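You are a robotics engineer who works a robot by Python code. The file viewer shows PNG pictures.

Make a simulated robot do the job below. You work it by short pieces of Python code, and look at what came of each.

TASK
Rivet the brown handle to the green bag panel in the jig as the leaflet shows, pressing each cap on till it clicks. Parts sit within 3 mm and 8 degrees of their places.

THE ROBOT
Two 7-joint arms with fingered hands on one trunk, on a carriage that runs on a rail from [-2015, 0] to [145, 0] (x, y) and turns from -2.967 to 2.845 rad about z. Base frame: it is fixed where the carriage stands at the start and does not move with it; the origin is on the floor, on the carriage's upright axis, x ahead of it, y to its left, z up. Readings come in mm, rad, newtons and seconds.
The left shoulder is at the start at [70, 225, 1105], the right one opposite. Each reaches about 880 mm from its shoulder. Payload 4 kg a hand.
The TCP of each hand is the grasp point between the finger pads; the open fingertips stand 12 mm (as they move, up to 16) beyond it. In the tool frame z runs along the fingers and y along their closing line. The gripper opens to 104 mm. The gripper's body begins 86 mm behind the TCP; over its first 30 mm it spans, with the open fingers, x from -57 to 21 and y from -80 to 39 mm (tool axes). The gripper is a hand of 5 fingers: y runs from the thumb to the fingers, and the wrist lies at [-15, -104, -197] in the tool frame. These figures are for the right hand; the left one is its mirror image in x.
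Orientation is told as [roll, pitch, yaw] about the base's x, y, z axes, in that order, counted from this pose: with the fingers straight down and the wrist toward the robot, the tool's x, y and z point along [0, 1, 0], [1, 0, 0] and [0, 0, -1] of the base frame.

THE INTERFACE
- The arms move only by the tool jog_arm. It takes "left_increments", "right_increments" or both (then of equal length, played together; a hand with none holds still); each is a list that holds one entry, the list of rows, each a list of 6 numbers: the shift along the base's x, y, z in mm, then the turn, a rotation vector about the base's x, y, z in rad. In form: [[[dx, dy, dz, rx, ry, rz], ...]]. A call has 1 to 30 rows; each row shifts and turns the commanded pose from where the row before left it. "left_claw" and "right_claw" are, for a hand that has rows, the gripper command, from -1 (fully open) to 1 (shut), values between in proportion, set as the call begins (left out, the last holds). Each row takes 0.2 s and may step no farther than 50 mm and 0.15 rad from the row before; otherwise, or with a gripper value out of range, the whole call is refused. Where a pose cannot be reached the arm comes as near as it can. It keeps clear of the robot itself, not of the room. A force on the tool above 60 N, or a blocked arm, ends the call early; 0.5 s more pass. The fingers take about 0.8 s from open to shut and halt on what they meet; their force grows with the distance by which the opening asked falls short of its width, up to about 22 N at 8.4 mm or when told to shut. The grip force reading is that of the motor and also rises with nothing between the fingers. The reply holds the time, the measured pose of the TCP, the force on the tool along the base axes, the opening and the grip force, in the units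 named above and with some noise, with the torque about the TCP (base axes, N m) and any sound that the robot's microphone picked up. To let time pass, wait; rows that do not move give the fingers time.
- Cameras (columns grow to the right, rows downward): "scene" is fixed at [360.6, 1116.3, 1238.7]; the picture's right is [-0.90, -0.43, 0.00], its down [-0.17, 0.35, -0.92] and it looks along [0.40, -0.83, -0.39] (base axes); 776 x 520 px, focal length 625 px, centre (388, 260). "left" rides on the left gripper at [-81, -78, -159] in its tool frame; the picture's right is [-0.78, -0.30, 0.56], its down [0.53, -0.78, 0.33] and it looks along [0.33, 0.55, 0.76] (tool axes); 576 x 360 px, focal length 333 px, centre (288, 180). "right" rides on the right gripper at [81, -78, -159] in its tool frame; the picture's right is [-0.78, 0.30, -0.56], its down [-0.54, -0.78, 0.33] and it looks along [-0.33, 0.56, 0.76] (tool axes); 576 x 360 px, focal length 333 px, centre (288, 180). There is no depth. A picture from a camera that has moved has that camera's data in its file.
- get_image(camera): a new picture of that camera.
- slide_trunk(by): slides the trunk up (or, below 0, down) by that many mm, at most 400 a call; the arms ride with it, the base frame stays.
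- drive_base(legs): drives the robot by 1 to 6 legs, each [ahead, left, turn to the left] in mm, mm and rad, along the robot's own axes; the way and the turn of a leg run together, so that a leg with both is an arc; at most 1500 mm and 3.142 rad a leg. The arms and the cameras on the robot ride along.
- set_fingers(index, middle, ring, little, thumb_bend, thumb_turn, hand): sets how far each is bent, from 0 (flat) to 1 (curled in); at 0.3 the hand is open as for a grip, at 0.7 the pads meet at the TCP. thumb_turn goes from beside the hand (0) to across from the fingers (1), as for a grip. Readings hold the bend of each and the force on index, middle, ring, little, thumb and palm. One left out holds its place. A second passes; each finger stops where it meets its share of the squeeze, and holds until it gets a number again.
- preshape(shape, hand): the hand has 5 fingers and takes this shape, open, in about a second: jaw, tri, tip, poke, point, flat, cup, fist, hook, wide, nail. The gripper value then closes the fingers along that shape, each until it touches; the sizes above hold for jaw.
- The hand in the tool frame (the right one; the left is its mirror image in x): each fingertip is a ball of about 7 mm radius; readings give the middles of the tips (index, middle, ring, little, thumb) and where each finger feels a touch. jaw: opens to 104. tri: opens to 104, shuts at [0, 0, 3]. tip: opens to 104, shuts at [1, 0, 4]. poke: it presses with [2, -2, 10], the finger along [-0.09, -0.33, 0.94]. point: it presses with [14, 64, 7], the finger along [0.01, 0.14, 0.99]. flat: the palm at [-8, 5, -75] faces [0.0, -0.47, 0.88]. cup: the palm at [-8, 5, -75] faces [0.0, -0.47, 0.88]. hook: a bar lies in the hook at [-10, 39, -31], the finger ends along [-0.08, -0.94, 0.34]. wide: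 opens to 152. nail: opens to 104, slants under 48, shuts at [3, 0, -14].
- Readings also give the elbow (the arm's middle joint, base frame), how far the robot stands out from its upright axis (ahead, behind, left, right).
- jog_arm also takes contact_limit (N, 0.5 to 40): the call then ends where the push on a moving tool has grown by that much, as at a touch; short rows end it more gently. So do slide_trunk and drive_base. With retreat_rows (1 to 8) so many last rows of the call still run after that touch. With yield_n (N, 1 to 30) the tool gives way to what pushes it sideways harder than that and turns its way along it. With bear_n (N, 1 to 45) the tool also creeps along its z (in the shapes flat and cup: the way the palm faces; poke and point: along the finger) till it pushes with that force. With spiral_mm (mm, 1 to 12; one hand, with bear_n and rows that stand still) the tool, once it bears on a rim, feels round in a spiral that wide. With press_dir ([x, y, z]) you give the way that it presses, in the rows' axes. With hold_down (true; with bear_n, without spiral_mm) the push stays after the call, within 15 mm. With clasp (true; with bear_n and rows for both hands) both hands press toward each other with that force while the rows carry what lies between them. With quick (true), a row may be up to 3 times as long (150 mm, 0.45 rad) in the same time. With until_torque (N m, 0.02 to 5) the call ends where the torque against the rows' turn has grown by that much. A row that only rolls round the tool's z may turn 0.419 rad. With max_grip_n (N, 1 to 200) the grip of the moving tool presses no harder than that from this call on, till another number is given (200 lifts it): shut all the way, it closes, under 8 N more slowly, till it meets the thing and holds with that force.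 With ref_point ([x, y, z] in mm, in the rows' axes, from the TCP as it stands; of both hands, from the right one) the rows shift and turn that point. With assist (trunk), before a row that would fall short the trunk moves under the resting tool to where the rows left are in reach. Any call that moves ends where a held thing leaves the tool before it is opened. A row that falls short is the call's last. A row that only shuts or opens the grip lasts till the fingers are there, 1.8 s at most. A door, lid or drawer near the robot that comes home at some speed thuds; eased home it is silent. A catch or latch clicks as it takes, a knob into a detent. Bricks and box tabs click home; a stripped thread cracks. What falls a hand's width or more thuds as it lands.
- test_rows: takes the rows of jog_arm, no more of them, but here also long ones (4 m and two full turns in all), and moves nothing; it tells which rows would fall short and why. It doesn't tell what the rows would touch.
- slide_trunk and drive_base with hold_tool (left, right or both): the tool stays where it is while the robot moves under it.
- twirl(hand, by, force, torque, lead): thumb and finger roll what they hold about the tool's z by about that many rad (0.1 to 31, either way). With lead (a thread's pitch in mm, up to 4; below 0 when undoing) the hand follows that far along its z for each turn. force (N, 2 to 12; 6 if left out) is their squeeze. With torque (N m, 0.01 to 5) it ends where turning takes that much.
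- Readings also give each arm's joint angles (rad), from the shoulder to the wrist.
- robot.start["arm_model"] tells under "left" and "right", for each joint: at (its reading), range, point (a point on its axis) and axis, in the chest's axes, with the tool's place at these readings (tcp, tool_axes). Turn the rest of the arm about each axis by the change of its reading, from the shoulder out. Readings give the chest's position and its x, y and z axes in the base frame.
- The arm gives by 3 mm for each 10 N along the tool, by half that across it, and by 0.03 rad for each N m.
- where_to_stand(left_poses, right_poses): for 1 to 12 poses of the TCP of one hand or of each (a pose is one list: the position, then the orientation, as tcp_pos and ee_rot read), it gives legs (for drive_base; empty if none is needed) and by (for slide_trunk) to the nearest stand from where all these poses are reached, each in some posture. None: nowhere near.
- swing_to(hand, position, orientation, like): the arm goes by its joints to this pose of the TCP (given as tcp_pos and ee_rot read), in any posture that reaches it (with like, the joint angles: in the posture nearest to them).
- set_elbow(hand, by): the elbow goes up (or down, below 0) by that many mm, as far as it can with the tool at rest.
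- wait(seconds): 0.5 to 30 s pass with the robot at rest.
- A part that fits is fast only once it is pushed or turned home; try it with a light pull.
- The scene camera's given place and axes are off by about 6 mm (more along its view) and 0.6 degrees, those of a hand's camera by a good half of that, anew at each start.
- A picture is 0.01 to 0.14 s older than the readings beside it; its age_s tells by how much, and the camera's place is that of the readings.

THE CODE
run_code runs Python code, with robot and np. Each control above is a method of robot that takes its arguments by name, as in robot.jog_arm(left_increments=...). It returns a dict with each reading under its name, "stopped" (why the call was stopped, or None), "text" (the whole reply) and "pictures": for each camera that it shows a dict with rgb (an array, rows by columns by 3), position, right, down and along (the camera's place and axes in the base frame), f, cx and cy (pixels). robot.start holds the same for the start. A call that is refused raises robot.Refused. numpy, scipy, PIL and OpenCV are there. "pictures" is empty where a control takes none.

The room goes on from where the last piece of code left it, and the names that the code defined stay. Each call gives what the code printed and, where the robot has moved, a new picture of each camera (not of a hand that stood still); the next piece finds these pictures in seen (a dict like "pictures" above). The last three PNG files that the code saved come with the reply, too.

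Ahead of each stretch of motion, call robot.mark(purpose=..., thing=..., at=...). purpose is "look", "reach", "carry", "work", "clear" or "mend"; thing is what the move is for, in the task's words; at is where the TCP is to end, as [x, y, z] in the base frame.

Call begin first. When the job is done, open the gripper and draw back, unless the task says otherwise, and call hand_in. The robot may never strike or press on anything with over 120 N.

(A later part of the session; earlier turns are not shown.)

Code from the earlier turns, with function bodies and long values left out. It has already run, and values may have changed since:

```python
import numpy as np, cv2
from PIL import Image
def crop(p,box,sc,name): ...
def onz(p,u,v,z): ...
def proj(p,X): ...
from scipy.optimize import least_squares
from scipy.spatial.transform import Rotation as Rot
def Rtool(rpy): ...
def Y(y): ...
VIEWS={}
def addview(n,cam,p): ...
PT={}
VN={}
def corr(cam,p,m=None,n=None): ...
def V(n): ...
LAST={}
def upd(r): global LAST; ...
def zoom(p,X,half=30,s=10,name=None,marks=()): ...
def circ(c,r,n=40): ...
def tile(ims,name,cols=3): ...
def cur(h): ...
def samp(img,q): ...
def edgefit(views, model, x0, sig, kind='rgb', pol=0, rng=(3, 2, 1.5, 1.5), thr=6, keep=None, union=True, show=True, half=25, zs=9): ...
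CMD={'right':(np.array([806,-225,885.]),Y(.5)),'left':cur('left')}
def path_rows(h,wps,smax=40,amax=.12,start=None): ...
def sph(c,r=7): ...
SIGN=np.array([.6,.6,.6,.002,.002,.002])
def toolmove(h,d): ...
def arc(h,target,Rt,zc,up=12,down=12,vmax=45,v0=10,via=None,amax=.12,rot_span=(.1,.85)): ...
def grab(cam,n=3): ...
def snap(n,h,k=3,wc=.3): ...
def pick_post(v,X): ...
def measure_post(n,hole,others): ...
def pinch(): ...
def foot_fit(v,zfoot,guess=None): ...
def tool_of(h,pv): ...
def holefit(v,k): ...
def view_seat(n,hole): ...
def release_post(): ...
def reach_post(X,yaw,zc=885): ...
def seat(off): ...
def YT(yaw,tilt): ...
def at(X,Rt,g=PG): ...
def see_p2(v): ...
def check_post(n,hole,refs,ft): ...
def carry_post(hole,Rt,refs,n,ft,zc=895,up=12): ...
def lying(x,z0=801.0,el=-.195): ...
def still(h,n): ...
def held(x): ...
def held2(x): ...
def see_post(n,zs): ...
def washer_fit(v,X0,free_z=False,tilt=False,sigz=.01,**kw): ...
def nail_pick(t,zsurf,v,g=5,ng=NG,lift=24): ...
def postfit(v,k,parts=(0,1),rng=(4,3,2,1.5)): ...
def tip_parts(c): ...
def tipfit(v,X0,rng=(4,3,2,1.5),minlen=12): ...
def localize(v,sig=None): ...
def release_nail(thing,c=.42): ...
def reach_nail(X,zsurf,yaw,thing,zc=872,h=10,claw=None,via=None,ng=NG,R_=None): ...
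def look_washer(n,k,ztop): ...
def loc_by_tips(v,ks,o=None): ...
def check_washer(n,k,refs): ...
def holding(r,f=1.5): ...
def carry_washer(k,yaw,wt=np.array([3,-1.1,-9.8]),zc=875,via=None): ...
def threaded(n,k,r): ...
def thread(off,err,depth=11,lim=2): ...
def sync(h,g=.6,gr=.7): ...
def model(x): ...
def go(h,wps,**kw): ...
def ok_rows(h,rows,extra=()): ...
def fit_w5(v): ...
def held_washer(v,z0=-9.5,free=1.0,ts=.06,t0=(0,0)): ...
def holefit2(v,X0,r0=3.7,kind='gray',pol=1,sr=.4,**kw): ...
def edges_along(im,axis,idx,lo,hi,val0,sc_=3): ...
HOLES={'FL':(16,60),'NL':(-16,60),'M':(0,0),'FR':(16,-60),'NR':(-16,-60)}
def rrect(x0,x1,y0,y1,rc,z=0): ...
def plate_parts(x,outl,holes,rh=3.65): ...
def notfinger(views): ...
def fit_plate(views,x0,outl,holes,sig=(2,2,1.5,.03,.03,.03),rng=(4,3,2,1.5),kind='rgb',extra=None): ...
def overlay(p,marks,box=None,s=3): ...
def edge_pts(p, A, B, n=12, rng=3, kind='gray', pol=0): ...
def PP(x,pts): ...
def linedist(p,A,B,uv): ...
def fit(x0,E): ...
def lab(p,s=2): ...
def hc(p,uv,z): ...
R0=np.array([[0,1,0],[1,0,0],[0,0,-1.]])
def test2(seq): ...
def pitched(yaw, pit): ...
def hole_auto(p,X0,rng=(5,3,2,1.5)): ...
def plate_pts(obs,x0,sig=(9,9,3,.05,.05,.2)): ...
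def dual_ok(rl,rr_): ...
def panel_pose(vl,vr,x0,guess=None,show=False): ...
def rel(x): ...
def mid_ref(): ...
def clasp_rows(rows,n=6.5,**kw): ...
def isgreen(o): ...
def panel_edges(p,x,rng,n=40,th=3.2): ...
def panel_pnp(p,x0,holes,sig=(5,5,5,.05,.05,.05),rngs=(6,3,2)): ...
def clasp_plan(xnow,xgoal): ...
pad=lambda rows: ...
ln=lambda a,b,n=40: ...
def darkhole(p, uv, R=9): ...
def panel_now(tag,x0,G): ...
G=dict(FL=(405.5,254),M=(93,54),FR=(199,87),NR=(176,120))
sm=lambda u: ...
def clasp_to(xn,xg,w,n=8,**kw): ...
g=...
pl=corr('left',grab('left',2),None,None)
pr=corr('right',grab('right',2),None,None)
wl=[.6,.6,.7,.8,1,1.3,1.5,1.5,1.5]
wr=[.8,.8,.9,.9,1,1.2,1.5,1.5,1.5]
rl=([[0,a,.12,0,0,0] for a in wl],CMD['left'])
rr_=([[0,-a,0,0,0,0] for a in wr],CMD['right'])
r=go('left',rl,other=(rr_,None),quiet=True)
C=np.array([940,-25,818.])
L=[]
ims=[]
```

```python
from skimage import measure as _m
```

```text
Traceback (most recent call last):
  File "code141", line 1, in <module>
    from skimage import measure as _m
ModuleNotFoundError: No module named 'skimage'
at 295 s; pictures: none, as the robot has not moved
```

```python
def brown(B): return (B[...,0]-B[...,1]>.22*B[...,0])&(B[...,1]-B[...,2]<.22*B[...,0])&(B[...,1]-B[...,2]>-3)&(B[...,0]>45)&(B[...,0]<215)
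def cord_line(x2,zc,x1=50,n=1):
    a=np.linspace(-np.pi/2,np.pi/2,120); s=np.linspace(x1,x2,50)
    return np.r_[np.c_[s,np.full(50,-60.),np.full(50,zc)],np.c_[x2+60*np.cos(a),60*np.sin(a),np.full(120,zc)],np.c_[s[::-1],np.full(50,60.),np.full(50,zc)]]
def cord_edges(p,x,g,rng,step=4,keep=None):
    B=p['rgb'].astype(float); Cn=PP(x,cord_line(g[0],g[1])); T=np.gradient(Cn,axis=0); out=[]
    for i in range(2,len(Cn)-2,step):
        if keep is not None and not keep(i): continue
        v=Cn[i]-p['position']
        if v@p['along']<40: continue
        nrm=np.cross(v,T[i]); 
        if np.linalg.norm(nrm)<1e-6: continue
        nrm/=np.linalg.norm(nrm)
        for sg in(1,-1):
            q=proj(p,Cn[i]+sg*g[2]*nrm); nn=q-proj(p,Cn[i]); nn/=np.linalg.norm(nn); m=rng+5
            if not(m<q[0]<B.shape[1]-m and m<q[1]<B.shape[0]-m): continue
            ts=np.arange(-rng,rng+.01,.1); Q=q+nn*ts[:,None]
            gr=np.linalg.norm(samp(B,Q+nn*.5)-samp(B,Q-nn*.5),axis=-1); o_=samp(B,Q+nn*2.2)
            purple=(o_[:,2]-o_[:,1]>10)&(o_[:,0]-o_[:,1]>0)
            gr=gr*(brown(samp(B,Q-nn*1.8))&~brown(o_)&~purple); k=gr.argmax()
            if gr[k]>10 and 0<k<len(ts)-1 and gr[k-1]>0 and gr[k+1]>0: out.append((i,sg,*Q[k]))
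    return np.array(out)
def cord_res(p,x,g,E):
    if not len(E): return np.zeros(0)
    Cn=PP(x,cord_line(g[0],g[1])); T=np.gradient(Cn,axis=0); i=E[:,0].astype(int)
    d=np.outer((E[:,2]-p['cx'])/p['f'],p['right'])+np.outer((E[:,3]-p['cy'])/p['f'],p['down'])+p['along']
    nrm=np.cross(d,T[i]); nrm/=np.linalg.norm(nrm,axis=1)[:,None]; v=Cn[i]-p['position']
    return (-(v*nrm).sum(1)*E[:,1]-g[2])*p['f']/(v@p['along'])
def dark_c(p,uv,R=5):
    s=6; x0,y0=int(uv[0]-R-2),int(uv[1]-R-2); W=2*R+5
    im=np.array(Image.fromarray(p['rgb']).crop((x0,y0,x0+W,y0+W)).resize((W*s,W*s),Image.BICUBIC)).astype(float)
    yy,xx=np.mgrid[:W*s,:W*s]; c=np.array([uv[0]-x0,uv[1]-y0])*s; rr=np.hypot(xx-c[0],yy-c[1]); bg=np.median(im[(rr>R*s*.9)&(rr<(R+1.5)*s)],0)
    m=((np.linalg.norm(im-bg,axis=-1)>.36*np.linalg.norm(bg))&(rr<(R+.5)*s)).astype(np.uint8)
    P_=np.argwhere(m)[:,::-1].astype(np.int32)
    if len(P_)<40: return None
    M=cv2.moments(cv2.convexHull(P_)); return np.array([x0+(M['m10']/M['m00']+.5)/s,y0+(M['m01']/M['m00']+.5)/s])
HK={'NR':'hdL1','FR':'hdL2','NL':'hdR1','FL':'hdR2'}
A=np.array([(*HOLES[k],0) for k in HK],float); Bw=np.array([PT[v] for v in HK.values()])
Rm_,_=Rot.align_vectors(Bw-Bw.mean(0),A); xh=np.r_[Bw.mean(0),Rm_.as_rotvec()]; print(xh.round(2),Rm_.as_euler('xyz').round(3))
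vs=['r1','r76','r80','r78','r52','r73','r77','r16','s80','s8']; g=np.array([115,3,7.]); x=xh.copy(); NU={v:np.zeros(6) for v in vs}
def VC(v,n): cam,p=VIEWS[v]; return corr(cam,p,None,(VN.get(v) if VN.get(v) is not None else 0)+n)
for rg in (7,4,2.5,2):
    E={v:cord_edges(VC(v,NU[v]),x,g,rg if v[0]=='r' else min(rg,2.5),5) for v in vs}; HO={}
    for v in vs:
        if v[0]=='s' or v in('r16',): continue
        p=VC(v,NU[v])
        for k in HK:
            X=PP(x,(*HOLES[k],0)); uv=proj(p,X)
            if 8<uv[0]<568 and 6<uv[1]<352 and brown(samp(p['rgb'].astype(float),uv+np.array([[0,5.5],[0,-5.5]]))).any():
                c=dark_c(p,uv,4)
                if c is not None: HO[v,k]=c
    def f(z):
        x,g=z[:6],z[6:9]; r=[]
        for j,v in enumerate(vs):
            n=z[9+6*j:15+6*j]; p=VC(v,n); r+=[cord_res(p,x,g,E[v])/.7,n/(SIGN*(.3 if v[0]=='s' else 1))]+[(proj(p,PP(x,(*HOLES[k],0)))-c)/.35 for (vv,k),c in HO.items() if vv==v]
        return np.concatenate(r)
    s=least_squares(f,np.r_[x,g,np.concatenate([NU[v] for v in vs])],loss='cauchy',f_scale=1.5,x_scale=np.r_[1,1,1,.01,.01,.01,1,1,1,np.tile(SIGN,len(vs))],max_nfev=20)
    x,g=s.x[:6],s.x[6:9]; NU={v:s.x[9+6*j:15+6*j] for j,v in enumerate(vs)}
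    print(x[:3].round(1),Rot.from_rotvec(x[3:]).as_euler('xyz').round(3),g.round(2),[len(e) for e in E.values()],len(HO),np.median(np.abs(s.fun)).round(2))
XH,GH=x.copy(),g.copy()
END=np.array([(-29,-13,0),(33,-13,0),(33,13,0),(-29,13,0),(-29,-13,0)],float); END=np.concatenate([np.linspace(END[i],END[i+1],12) for i in range(4)])
def hmarks(x): return [PP(x,cord_line(GH[0],GH[1])[::4])]+[PP(x,circ((*HOLES[k],0),3.6,12)) for k in HK]+[PP(x,END+[0,s_,0]) for s_ in(60,-60)]
tile([zoom(VC(v,NU[v]),C,100,4,marks=hmarks(x)) for v in('r1','r80')],'a.png',2)
```

```text
[1014.23  -16.8   826.76    0.13   -0.01   -2.88] [ 0.022  0.086 -2.883]
[1014.1  -17.4  827. ] [ 0.03   0.107 -2.885] [108.57   3.01   6.92] [87, 52, 45, 43, 37, 33, 40, 40, 61, 71] 28 0.28
[1014.4  -17.3  826.9] [ 0.03   0.106 -2.885] [109.07   2.94   6.91] [87, 54, 50, 43, 36, 36, 36, 38, 62, 82] 28 0.26
[1014.4  -17.3  826.9] [ 0.03   0.106 -2.885] [109.08   2.96   6.92] [87, 55, 48, 42, 35, 35, 37, 38, 64, 84] 28 0.27
[1014.4  -17.3  826.9] [ 0.03   0.106 -2.885] [109.1    2.99   6.92] [87, 55, 49, 42, 35, 34, 36, 38, 61, 85] 28 0.26
at 295 s; pictures: a.png
```

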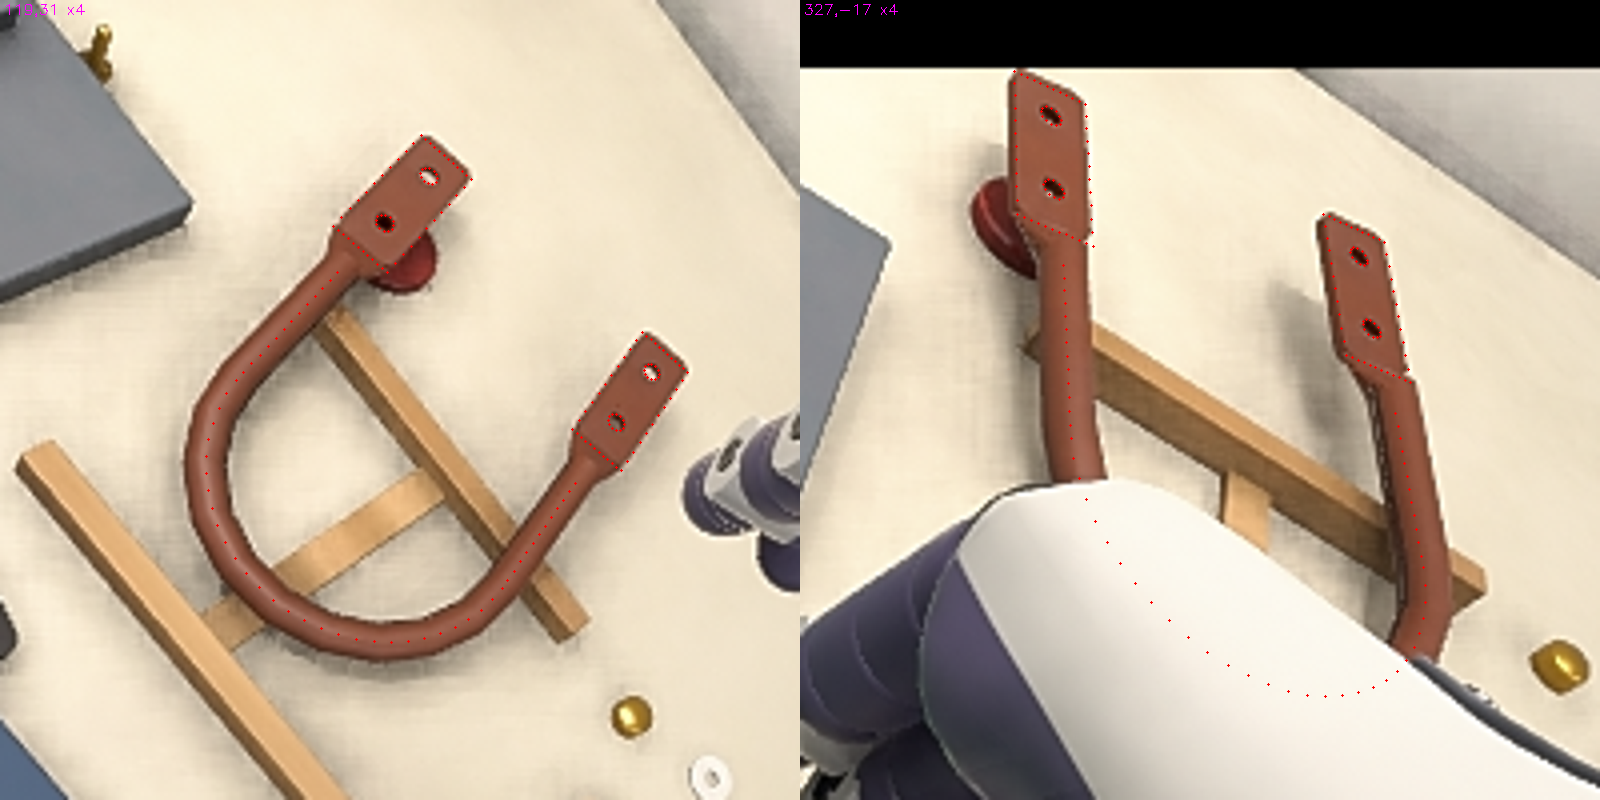

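```python
RHd=Rot.from_rotvec(XH[3:]).as_matrix(); GRASP=np.array([83,-60,3.0]); TG=np.array([0,0,3.2])
Rg=RHd@Y(np.pi/2); Pg=PP(XH,GRASP)-Rg@TG; print(Pg.round(1),Rot.from_matrix(Rg@R0.T).as_euler('xyz').round(3))
Pp_=np.array([724,229.8,853.])+GRASP-Y(np.pi/2)@TG
Lobs=(np.array([690,405,878.]),Y(0))
seq=[(((686,345,875),Y(1.4)),((690,70,885),Y(0))),(Lobs,((800,40,885),Y(-.7))),(None,(Pg+[0,0,45],Rg)),(None,(Pg,Rg)),(None,(Pg+[0,0,50],Rg)),(None,((870,40,880),Y(-.6))),(None,((835,80,880),Y(.2))),(None,((815,130,880),Y(.9))),(None,(Pp_+[0,0,15],Y(np.pi/2))),(None,(Pp_-[0,0,22],Y(np.pi/2)))]
print(test2(seq))
```

```text
[918.9  19.8 822.4] [ 0.107 -0.03  -1.317]
every row is in reach
at 295 s; pictures: scene
```

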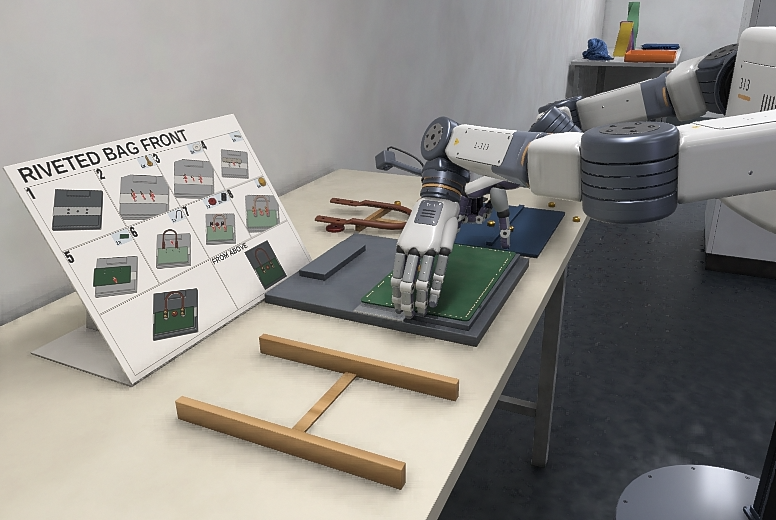

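```python
pL=CMD['left'][0]; pR=CMD['right'][0]
def chain(h,first,*a,**kw):
    a1=path_rows(h,first); keep=CMD[h]; CMD[h]=a1[1]; a2=arc(h,*a,**kw); CMD[h]=keep; return a1[0]+a2[0],a2[1]
rl=chain('left',[(pL+[0,3,6],None,8),(pL+[0,6,20],None,15)],*Lobs,880,up=0,down=0,vmax=10,v0=10,rot_span=(.08,1),amax=.12)
rr_=chain('right',[(pR+[0,-3,7],None,8)],Pg+[0,0,42],Rg,885,up=6,down=8,vmax=28,v0=10,rot_span=(.05,.9))
print(len(rl[0]),len(rr_[0]))
if dual_ok(rl[0],rr_[0]):
    robot.mark(purpose='reach',thing='brown handle',at=[float(a) for a in Pg.round()])
    r=go('left',rl,other=(rr_,None))
    upd(robot.preshape(shape='jaw',hand='right'))
    snap('r81','right'); snap('l81','left'); addview('s81','scene',grab('scene',4))
    Image.fromarray(zoom(V('r81'),(288,180),180,3,marks=hmarks(XH))).save('a.png')
```

```text
17 15
t 298.9 left pos [690.4, 405.6, 876.9] rot [0.002, 0.003, 0.003] F [-0.2, 0.4, 0.3] T [0.0, 0.01, -0.03] w 114.2 ff [0.1, 0.0, 0.0, 0.1, 0.0, 0.0]
   > left joints allow a turn about the tool's z of: [1.745, -2.618]
   > right joints allow a turn about the tool's z of: [0.175, -3.142]
   meas-cmd [ 0.4  0.6 -1.1] [0.002 0.003 0.003]
t 298.9 right pos [920.7, 19.2, 865.6] rot [0.11, -0.03, -1.314] F [0.6, -0.2, 0.0] T [0.03, 0.02, 0.03] w 93.8 ff [0.0, 0.0, 0.1, 0.0, 0.0, 0.0]
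   > left joints allow a turn about the tool's z of: [1.745, -2.618]
   > right joints allow a turn about the tool's z of: [0.175, -3.142]
   meas-cmd [ 1.8 -0.6  1.2] [ 0.001 -0.003  0.003]
at 300 s; pictures: scene, right, left, a.png
```

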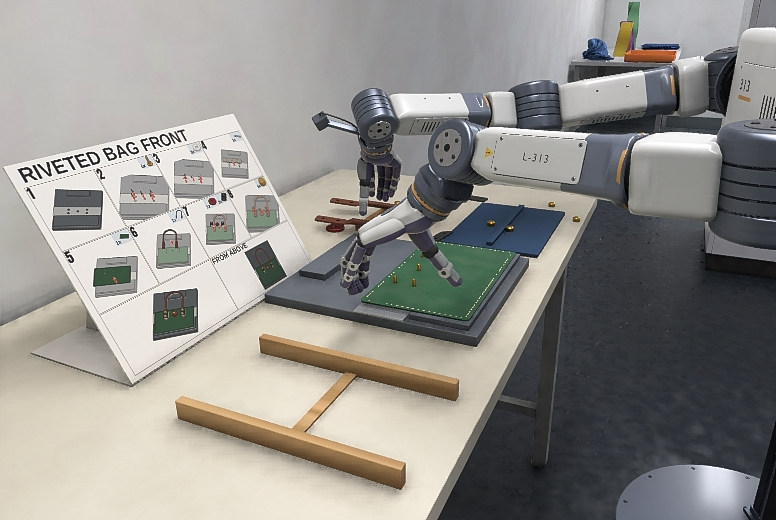

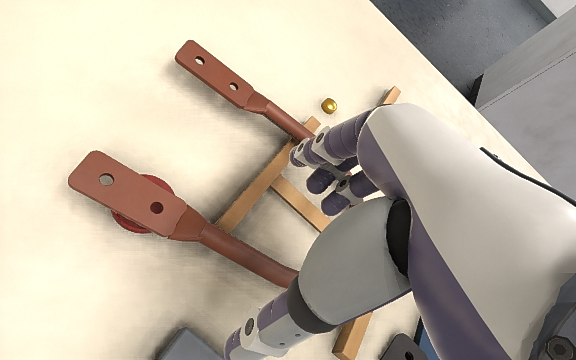

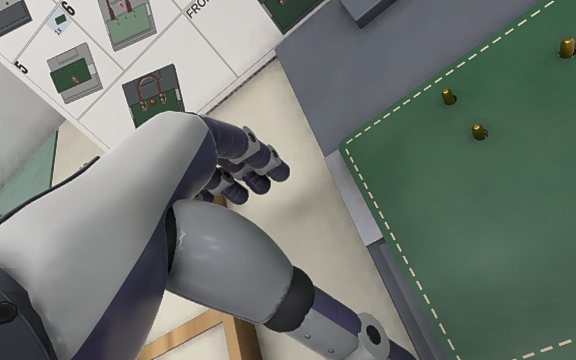

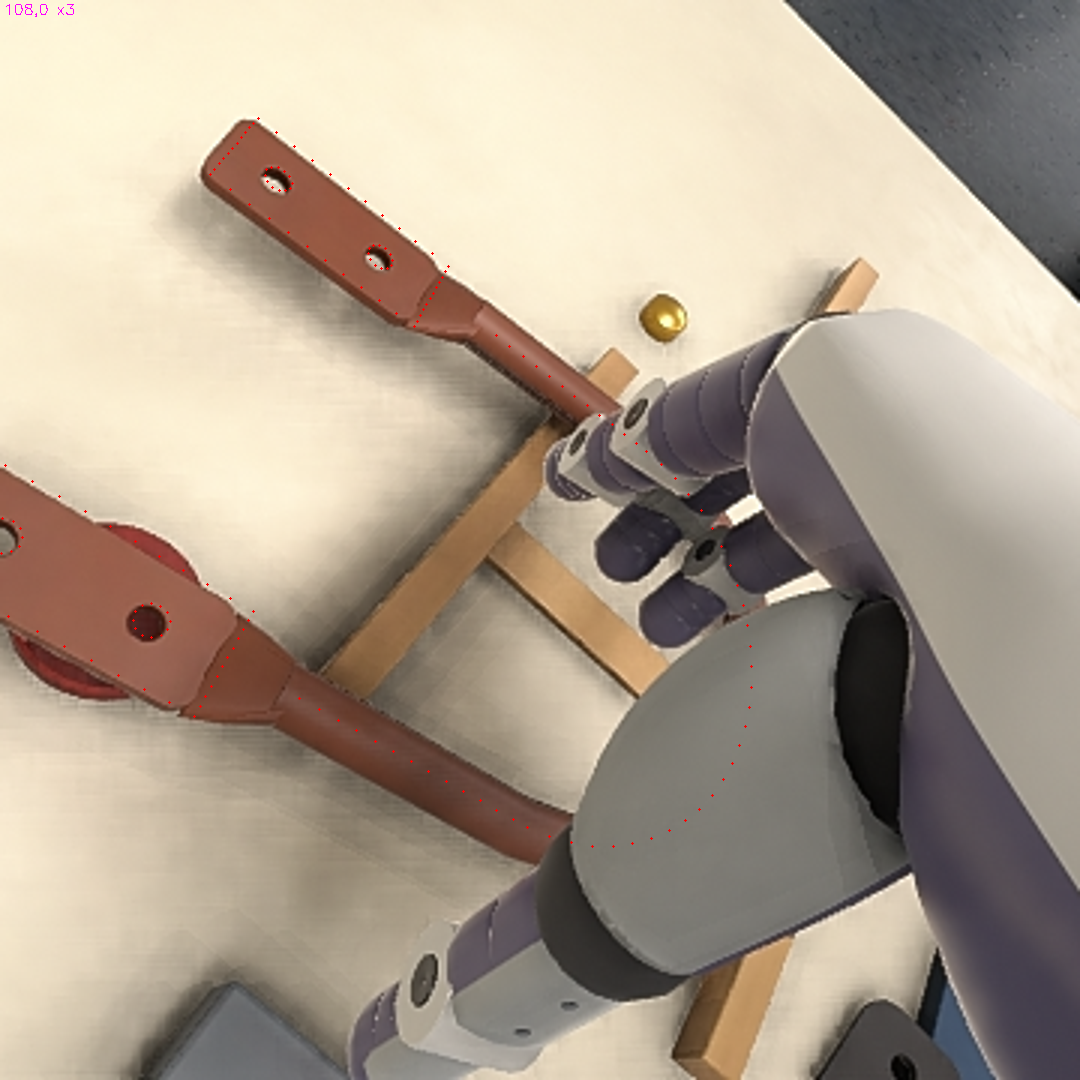

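```python
HD=np.array([-31.,12.7])
def flat_segs(hd):
    S=[]
    for y0 in(60,-60):
        a,w=hd; S+=[((a,y0+w-5,0),(a,y0-w+5,0)),((a+5,y0-w,0),(24,y0-w,0)),((24,y0+w,0),(a+5,y0+w,0))]
    return [(np.array(A,float),np.array(B,float)) for A,B in S]
def seg_edges(p,x,segs,inside,rng,n=8,th=4.):
    B=p['rgb'].astype(float); out=[]; Rm_=Rot.from_rotvec(x[3:6]).as_matrix(); cam=(p['position']-x[:3])@Rm_
    for si,(A,Bq) in enumerate(segs):
        d=(Bq-A)/np.linalg.norm(Bq-A); o=np.array([d[1],-d[0],0]); dz=np.array([0,0,-th if (cam-A)@o>0 else 0]); pts=[]
        for t in np.linspace(0,1,n):
            X=PP(x,A+dz+(Bq-A)*t)
            if (X-p['position'])@p['along']<40: continue
            q=proj(p,X); dd=proj(p,X+Rm_@d)-q; dd/=np.linalg.norm(dd); nn=np.array([dd[1],-dd[0]])
            if nn@(proj(p,X+Rm_@o)-q)<0: nn=-nn
            m=rng+4
            if not(m<q[0]<B.shape[1]-m and m<q[1]<B.shape[0]-m): continue
            ts=np.arange(-rng,rng+.01,.1); Q=q+nn*ts[:,None]
            g=np.linalg.norm(sum(samp(B,Q+nn*.5+dd*j)-samp(B,Q-nn*.5+dd*j) for j in(-1,0,1))/3,axis=-1); o_=samp(B,Q+nn*2.2)
            purple=(o_[:,2]-o_[:,1]>10)&(o_[:,0]-o_[:,1]>0)
            g=g*((inside(samp(B,Q-nn*1.6))|inside(samp(B,Q-nn*3)))&~inside(o_)&~purple); i=g.argmax()
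            if g[i]>10 and 0<i<len(ts)-1 and g[i-1]>0 and g[i+1]>0: pts.append(Q[i])
        if len(pts)>1: out.append((si,dz,np.array(pts)))
    return out
def seg_res(p,x,segs,E):
    r=[np.zeros(0)]
    for si,dz,e in E:
        A,Bq=segs[si]; nrm=np.cross(PP(x,A+dz)-p['position'],PP(x,Bq+dz)-p['position']); l=np.array([nrm@p['right'],nrm@p['down'],nrm@p['along']])
        r.append(((e[:,0]-p['cx'])*l[0]+(e[:,1]-p['cy'])*l[1]+p['f']*l[2])/np.hypot(l[0],l[1]))
    return np.concatenate(r)
def handle_pose(ps_,x0,holes,free=False,sig=(5,5,5,.1,.1,.1),rngs=(4,2.5,2)):
    # ps_: list of views; holes: list of dicts of hole centres
    z=np.r_[x0,HD]; z0=z.copy()
    for rg in rngs:
        E=[(cord_edges(p,z[:6],GH,rg,3),seg_edges(p,z[:6],flat_segs(z[6:]),brown,rg)) for p in ps_]
        def f(z):
            r=[(z-z0)/np.r_[sig,[2,1] if free else [.01,.01]]]
            for p,(Ec,Es),H in zip(ps_,E,holes): r+=[(proj(p,PP(z,(*HOLES[k],0)))-uv)/.3 for k,uv in H.items()]+[cord_res(p,z[:6],GH,Ec)/1.,seg_res(p,z[:6],flat_segs(z[6:]),Es)/.7]
            return np.concatenate(r)
        s=least_squares(f,z,loss='cauchy',f_scale=1.5,x_scale=[1,1,1,.01,.01,.01,1,1]); z=s.x
    sd=np.sqrt(np.diag(np.linalg.inv(s.jac.T@s.jac)))
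    print('  ',z[:3].round(1),Rot.from_rotvec(z[3:6]).as_euler('xyz').round(3),z[6:].round(1),'sd',sd[:6].round(3),[(len(a),sum(len(e[2]) for e in b)) for a,b in E],np.median(np.abs(s.fun)).round(2))
    return z[:6],z[6:]
def hole_c(p,x,k,uv=None,rng=(3,2,1.2)):
    Rm_=Rot.from_rotvec(x[3:6]).as_matrix(); X=PP(x,(*HOLES[k],0))
    if uv is not None: X=onz(p,*uv,X[2])
    c=circ((0,0,0),3.6,40)@Rm_.T
    y,q,ims=edgefit([p],lambda y:[c+X+Rm_[:,:2]@y],[0,0],[3,3],'rgb',0,rng=rng,half=12,zs=8); return proj(p,X+Rm_[:,:2]@y),ims[0]
p=V('r81'); H={}; ims=[]
for k in HK: H[k],im=hole_c(p,XH,k); ims.append(im)
tile(ims,'a.png',4); x,HD=handle_pose([p],XH,[H],True)
pm,Rm=tool_of('right',p); t=Rm.T@(PP(x,GRASP)-pm); print('grasp point in tool',t.round(1),Rot.from_matrix(Rm.T@Rot.from_rotvec(x[3:]).as_matrix()@Y(np.pi/2)).as_rotvec().round(3)); XH1=x.copy()
```

```text
[1014.3  -15.9  827.7] [ 0.02   0.104 -2.888] [-31.9  12.9] sd [0.252 0.448 0.85  0.005 0.009 0.002] [(57, 41)] 0.14
grasp point in tool [-4.9 -3.5 44.8] [ 0.009 -0.006  0.006]
at 300 s; pictures: a.png
```

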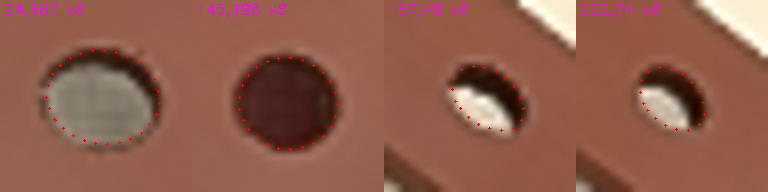

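```python
Rg=Rot.from_rotvec(.6*(Rm@np.array([.009,-.006,.006]))).as_matrix()@CMD['right'][1]
a=CMD['right'][0]+Rm@(t-TG)
d=a-CMD['right'][0]
r=go('right',[(CMD['right'][0]+d*.3+Rm@[t[0],t[1],0]*.4,Rg,8),(CMD['right'][0]+d*.8+Rm@[t[0],t[1],0]*.2,Rg,12),(a,Rg,5)],claw=.35)
snap('r82','right'); p=V('r82'); H={}; ims=[]
for k in HK: H[k],im=hole_c(p,XH1,k); ims.append(im)
tile(ims,'a.png',4); x,_=handle_pose([p],XH1,[H])
pm,Rm=tool_of('right',p); t=Rm.T@(PP(x,GRASP)-pm); print('grasp point in tool',t.round(1),Rot.from_matrix(Rm.T@Rot.from_rotvec(x[3:]).as_matrix()@Y(np.pi/2)).as_rotvec().round(3),r['right_fingertips'])
```

```text
t 301.6 right pos [918.8, 21.8, 825.8] rot [0.107, -0.022, -1.321] F [-0.4, -0.3, -0.8] T [-0.01, 0.03, -0.02] w 33.6 ff [0.0, 0.0, 0.0, 0.1, 0.0, 0.0]
   > right joints allow a turn about the tool's z of: [0.175, -3.142]
   meas-cmd [ 0.8 -0.2  3.4] [ 0.003 -0.003 -0.001]
   [1015.2  -16.4  828. ] [ 0.026  0.103 -2.886] [-31.9  12.9] sd [0.209 0.296 0.44  0.004 0.005 0.002] [(56, 34)] 0.16
grasp point in tool [1.3 0.9 4.4] [-0.004 -0.004 -0.003] [[5.3, 24.6, 4.1], [-11.0, 24.4, 3.5], [-26.3, 25.0, 0.2], [-42.2, 26.5, -12.5], [-0.5, -23.8, 2.9]]
at 302 s; pictures: scene, right, a.png
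```

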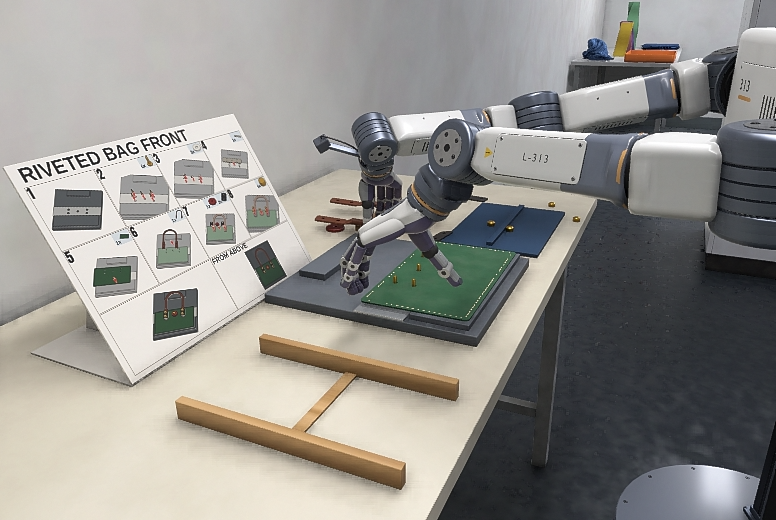

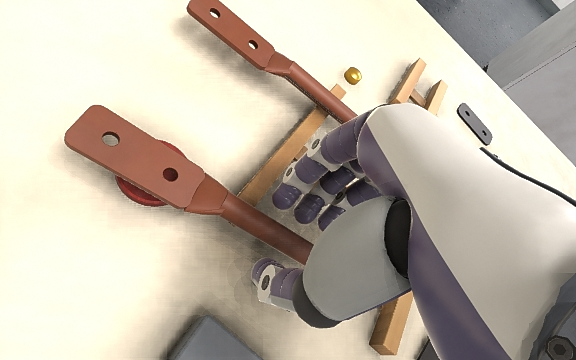

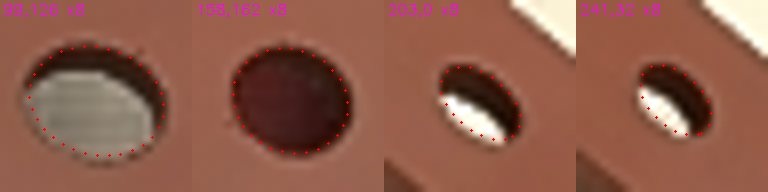

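```python
r=go('right',[(toolmove('right',(0,.7,2.0)),None,3)],quiet=True)
r=go('right',still('right',4),claw=1,max_grip_n=20)
print(r['right_fingertips'])
if holding(r):
    robot.mark(purpose='carry',thing='brown handle',at=[807,170,840])
    p0=CMD['right'][0]
    r=go('right',[(p0+[0,0,3],None,3),(p0+[0,0,22],None,7),(p0+[0,0,26],None,4)])
    print(r['right_fingertips'])
    snap('r83','right'); addview('s83','scene',grab('scene',3))
```

```text
t 303.9 right pos [916.6, 21.0, 823.4] rot [0.107, -0.022, -1.32] F [-0.2, 1.5, 2.2] T [-0.01, -0.01, -0.04] w 4.8 ff [11.8, 4.2, 2.2, 0.0, 19.9, 0.1]
   > left_mean force: [-0.13, -0.08, 0.06]
   > right_mean force: [-0.2, 0.32, 0.43]
   > right_touch: [[6.4, 5.2, 4.6], [-11.5, 4.7, 3.4], [-27.7, 1.8, 1.7], -, [1.4, -8.5, 3.6]]
   > right joints allow a turn about the tool's z of: [0.175, -3.142]
   meas-cmd [-1.8 -0.3  2.9] [ 0.003 -0.003  0.   ]
[[7.2, 9.2, 4.1], [-11.5, 9.3, 4.2], [-27.5, 6.2, 0.1], [-42.9, 4.7, -12.2], [1.1, -13.8, 2.8]]
t 305.1 right pos [918.4, 22.4, 849.4] rot [0.109, -0.022, -1.321] F [-0.6, 0.5, -0.7] T [0.01, 0.0, 0.0] w 4.4 ff [12.6, 4.2, 2.3, 0.0, 19.5, 0.0]
   > right_touch: [[6.9, 4.8, 4.5], [-10.9, 4.6, 4.8], [-27.6, 2.4, 3.2], -, [1.2, -9.4, 4.2]]
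   > right joints allow a turn about the tool's z of: [0.175, -3.142]
   meas-cmd [0.  1.1 2.9] [ 0.004 -0.005 -0.   ]
[[7.2, 9.2, 4.1], [-11.5, 9.3, 4.2], [-27.2, 6.5, 1.0], [-42.9, 4.7, -12.2], [1.1, -13.8, 2.8]]
at 305 s; pictures: scene, right
```

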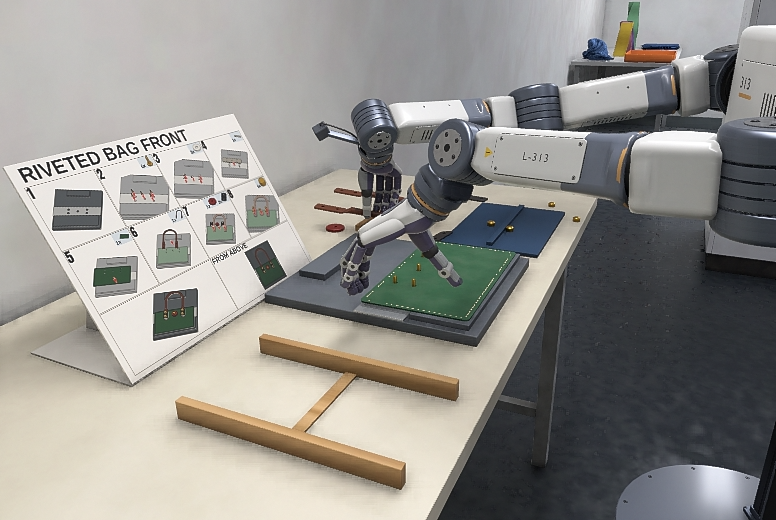

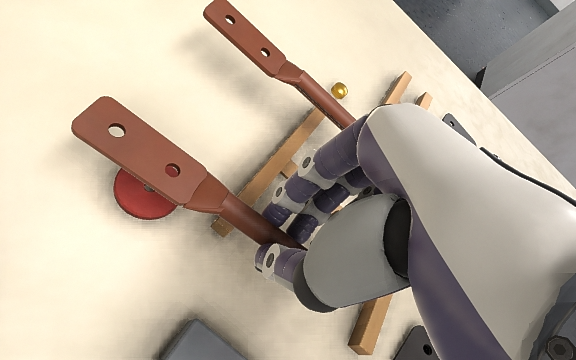

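```python
def held_handle(v,x0,G):
    p=V(v); ims=[]
    for k in list(G): G[k],im=hole_c(p,x0,k,G[k]); ims.append(im)
    tile(ims,'a.png',4)
    x,_=plate_pts([(p,k,uv,.3) for k,uv in G.items()],x0,(9,9,5,.15,.15,.2))
    x,_=handle_pose([p],x,[G]); pm,Rm=tool_of('right',p)
    t=Rm.T@(PP(x,GRASP)-pm); Rr=Rm.T@Rot.from_rotvec(x[3:]).as_matrix(); print('   in tool',t.round(1),Rot.from_matrix(Rr@Y(np.pi/2)).as_rotvec().round(3))
    return x,t,Rr
GHo=dict(NR=(117,130),FR=(172.5,170),NL=(230,19.5),FL=(265,53))
x0=XH1.copy(); x0[2]+=24
xh,th,Rr=held_handle('r83',x0,GHo)
Image.fromarray(zoom(V('r83'),(238,170),170,3,marks=hmarks(xh))).save('b.png')
```

```text
[1011.2  -20.2  851.8] [ 0.013  0.109 -2.974] [-31.9  12.9] sd [0.206 0.31  0.44  0.004 0.005 0.002] [(37, 35)] 0.1
   in tool [ 2.  -2.5  4.1] [ 0.    -0.001  0.084]
at 305 s; pictures: a.png, b.png
```

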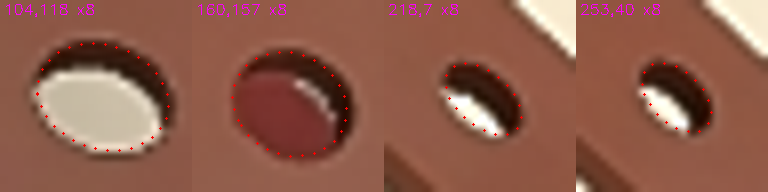

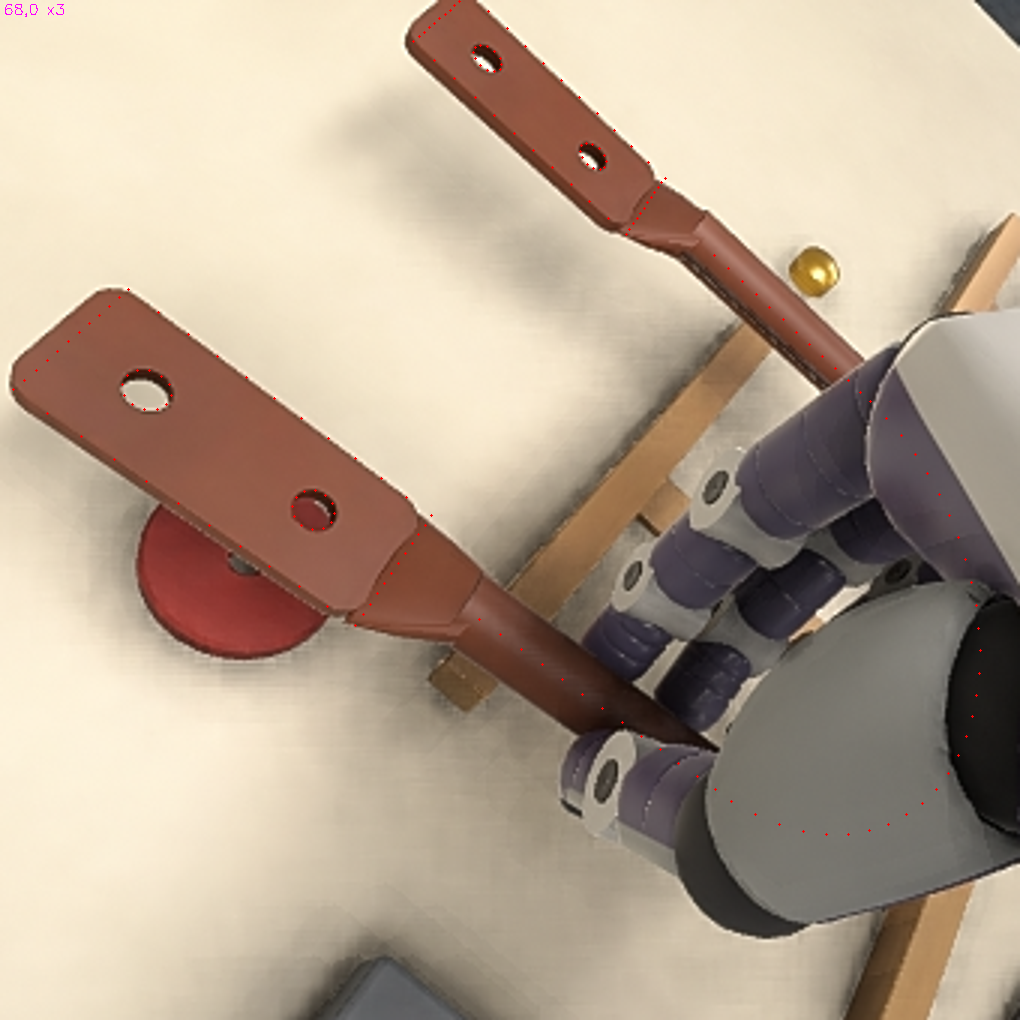

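```python
def handle_goal(xg,t,Rr):
    Rw=Rot.from_rotvec(xg[3:]).as_matrix(); Rt=Rw@Rr.T; return PP(np.array(xg,float),GRASP)-Rt@t,Rt
sync('right',.8,.7); p0,Ra=CMD['right']
p1,Rb=handle_goal(np.array([724,229.8,854.5,0,0,-.001]),th,Rr); print(p1.round(1),Rot.from_matrix(Rb@R0.T).as_euler('xyz').round(3))
e0=Rot.from_matrix(Ra@R0.T).as_euler('xyz'); e1=Rot.from_matrix(Rb@R0.T).as_euler('xyz')
w=np.array([.3,.6,.85]+[1]*21+[.85,.6,.35,.12,0]); u=np.r_[0,np.cumsum(w)]/w.sum(); s=np.linspace(0,1,len(u))
Pq=np.stack([p0[0]+(p1[0]-p0[0])*sm(s/.7),p0[1]+(p1[1]-p0[1])*sm((s-.15)/.78),p0[2]+(874-p0[2])*sm(s/.25)+(p1[2]-874)*sm((s-.8)/.2)],1)
Rq=[Rtool([*(e0[:2]+(e1[:2]-e0[:2])*sm(a/.4)),e0[2]+(e1[2]-e0[2])*b]) for a,b in zip(s,u)]
rows=[list(np.r_[Pq[i+1]-Pq[i],Rot.from_matrix(Rq[i+1]@Rq[i].T).as_rotvec()]) for i in range(len(w))]
body=np.r_[cord_line(GH[0],3)[::6],END+[0,60,-4],END+[0,-60,-4]]; worst=[]
for P_,R_ in zip(Pq,Rq):
    B=P_+(th+(body-GRASP)@Rr.T)@R_.T; worst.append((np.maximum(215-B[:,1],915-B[:,0]).min(),B[:,1].max(),B[:,2].min()))
print(np.round(worst).T, np.linalg.norm(np.array(rows)[:,3:],axis=1).max())
ok=ok_rows('right',rows,[[0,0,-22,0,0,0]]) and min(a[0] for a in worst)>5
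print(ok)
```

```text
[808.7 172.4 861.6] [ 0.001 -0.     1.653]
[[158. 154. 147. 136. 124. 113. 102.  90.  79.  68.  57.  48.  44.  28.   4. -11.  -1.   8.  16.  15.  10.   6.   4.   5.   9.  15.  19.  21.  22.  22.]
 [ 57.  61.  68.  79.  91. 102. 113. 125. 136. 147. 158. 168. 177. 187. 211. 234. 254. 273. 288. 301. 311. 318. 322. 322. 318. 313. 308. 304. 303. 303.]
 [836. 838. 842. 847. 853. 859. 864. 865. 864. 864. 863. 863. 863. 863. 863. 863. 863. 863. 863. 863. 863. 863. 863. 863. 862. 860. 857. 854. 851. 850.]] 0.12122830614646239
False
at 305 s; pictures: scene
```

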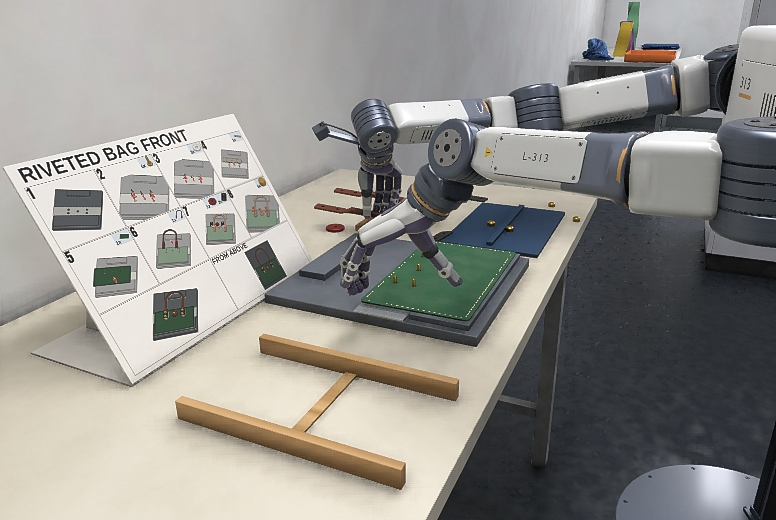

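```python
Pq[:,0]=p0[0]+(p1[0]-p0[0])*sm(s/.58)
rows=[list(np.r_[Pq[i+1]-Pq[i],Rot.from_matrix(Rq[i+1]@Rq[i].T).as_rotvec()]) for i in range(len(w))]
worst=min(np.maximum(215-B[:,1],915-B[:,0]).min() for B in [P_+(th+(body-GRASP)@Rr.T)@R_.T for P_,R_ in zip(Pq,Rq)]); print(worst)
if worst>0 and ok_rows('right',rows,[[0,0,-22,0,0,0]]):
    r=go('right',(rows,(p1,Rb)))
    snap('r84','right'); snap('l84','left'); addview('s84','scene',grab('scene',3))
    xh,th,Rr=held_handle('r84',np.array([724,229.8,854.5,0,0,0.]),GHo)
    posts=[PT['u'+k] for k in HOLES]
    tile([zoom(V('r84'),(200,130),130,4,marks=hmarks(xh)+posts),zoom(V('l84'),(460,90),90,5,marks=hmarks(xh)+posts)],'b.png',2)
```

```text
0.8285639737406427
t 311.4 right pos [807.9, 170.3, 861.6] rot [0.002, -0.007, 1.651] F [-0.7, -0.4, 0.4] T [0.05, -0.04, -0.03] w 3.9 ff [13.0, 7.3, 1.7, 0.1, 20.3, 0.1]
   > right_touch: [[12.9, 1.7, 4.6], [-12.3, 5.3, 6.3], [-26.1, 4.0, 6.3], -, [2.9, -9.5, 5.1]]
   > right joints allow a turn about the tool's z of: [2.967, -0.524]
   meas-cmd [-0.8 -2.1  0. ] [ 0.007  0.002 -0.002]
   [723.5 220.6 864. ] [-0.058  0.038  0.002] [-31.9  12.9] sd [0.134 0.404 0.538 0.004 0.006 0.002] [(18, 25)] 0.53
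   in tool [ 2.3 -9.7 -6.1] [0.062 0.038 0.077]
at 311 s; pictures: scene, right, a.png
```

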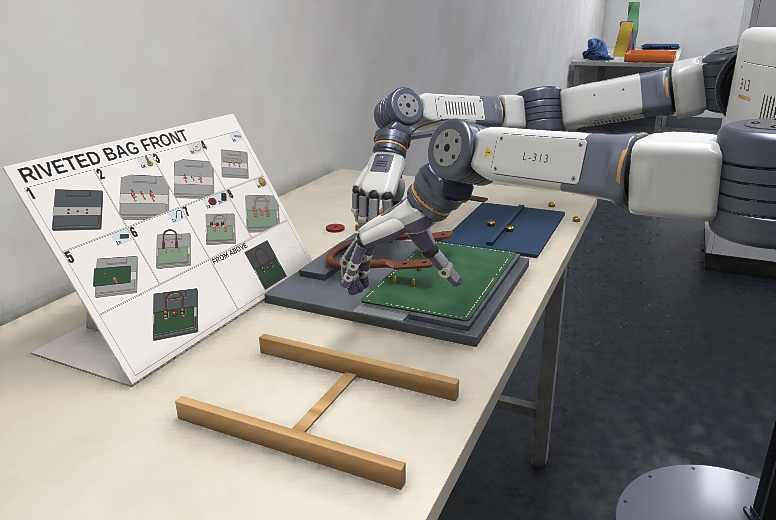

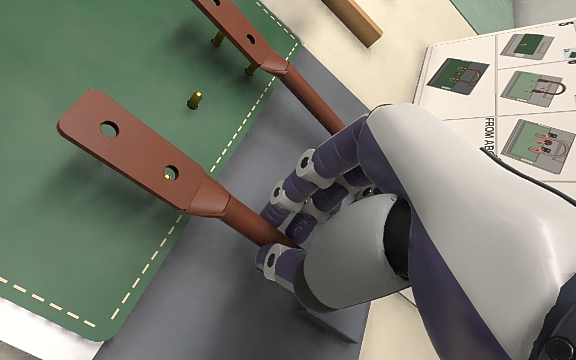

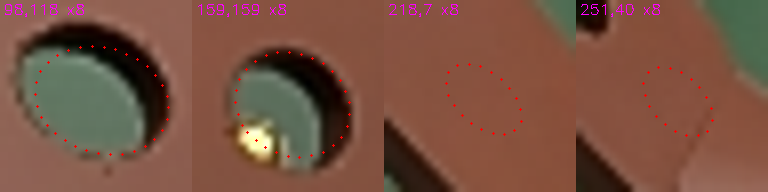

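```python
GHo=dict(NR=(109,129),FR=(171,172.5),FL=(250.5,37.5))
xh,th,Rr=held_handle('r84',np.array([724,229.8,858,0.05,0.03,0.]),GHo)
print(LAST['right_fingertips'])
tile([zoom(V('r84'),(200,130),130,4,marks=hmarks(xh)+posts),zoom(V('l84'),(460,90),90,5,marks=hmarks(xh)+posts)],'c.png',2)
Image.fromarray(zoom(V('s84'),(390,262),70,8,marks=hmarks(xh)+posts)).save('d.png')
```

```text
[717.9 218.8 866.9] [-0.044  0.195  0.101] [-31.9  12.9] sd [0.137 0.292 0.4   0.003 0.004 0.002] [(28, 34)] 0.15
   in tool [ 2.5 -3.1  4.9] [ 0.051  0.193 -0.025]
[[13.0, 6.1, 4.1], [-11.5, 9.3, 4.2], [-26.7, 6.1, -0.5], [-42.9, 4.7, -12.2], [2.0, -14.9, 3.1]]
at 311 s; pictures: a.png, d.png
```

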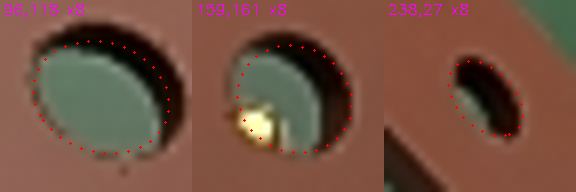

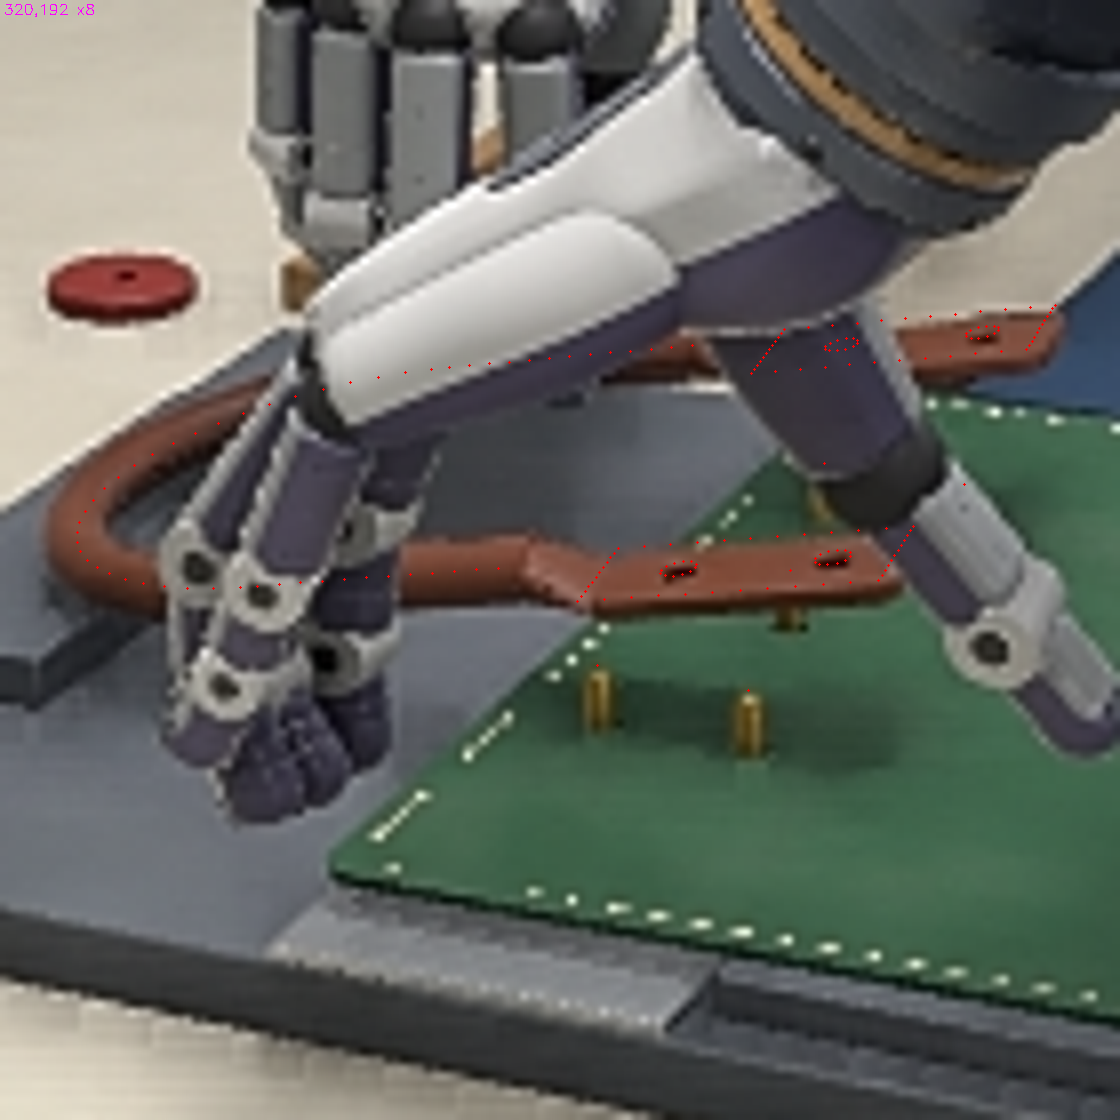

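```python
def handle_move(xn,xg,w,lift=0,**kw):
    pm,Rm=cur('right'); Rn_,Rg_=Rot.from_rotvec(xn[3:]).as_matrix(),Rot.from_rotvec(xg[3:]).as_matrix(); dR=Rg_@Rn_.T; rv=Rot.from_matrix(dR).as_rotvec()
    D=xg[:3]+dR@(pm-xn[:3])-pm; print('hand moves',D.round(1),rv.round(3))
    rows=[list(np.r_[D*a,rv*a]) for a in w]
    if lift: rows[0][2]+=lift; rows[-1][2]-=lift
    if not ok_rows('right',rows): return None
    return go('right',(rows,(CMD['right'][0]+D,dR@CMD['right'][1])),**kw)
print('apex bottom',PP(xh,(169,0,-4)).round(1))
zb=PP(xh,(169,0,-4))[2]; pit=.108
xg=np.array([724,229.8,zb+4+169*pit,0,pit,-.001])
r=handle_move(xh,xg,[.12,.22,.27,.24,.15,0],lift=1)
print(r['right_fingertips'])
snap('r85','right'); snap('l85','left'); addview('s85','scene',grab('scene',3))
xh,th,Rr=held_handle('r85',xg,GHo)
tile([zoom(V('r85'),(200,110),110,4,marks=hmarks(xh)+posts),zoom(V('l85'),(460,90),88,5,marks=hmarks(xh)+posts)],'c.png',2)
```

```text
apex bottom [882.1 235.3 830.3]
hand moves [ 0.6  1.7 -9.5] [ 0.048 -0.085 -0.108]
t 313.1 right pos [809.1, 173.1, 856.5] rot [-0.087, -0.05, 1.545] F [1.8, 0.6, 7.6] T [0.0, 0.01, -0.02] w 0.0 ff [5.7, 2.5, 0.0, 0.1, 0.0, 0.0]
   > right_touch: [[6.3, 0.7, 5.4], [-7.6, -1.9, 9.9], -, -, -]
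   > right joints allow a turn about the tool's z of: [3.142, -0.873]
   meas-cmd [-0.2 -1.   4.5] [ 0.005 -0.002 -0.002]
[[6.4, 5.4, 3.3], [-11.3, 2.1, 1.5], [-27.2, 4.3, 0.0], [-42.1, 1.5, -12.2], [2.3, -6.1, 2.4]]
   [723.2 236.1 851. ] [0.048 0.207 0.011] [-31.9  12.9] sd [0.105 0.387 0.487 0.004 0.007 0.002] [(18, 22)] 0.41
   in tool [ 5.9  2.  22.3] [ 0.005  0.297 -0.026]
at 313 s; pictures: scene, right, a.png, c.png
```

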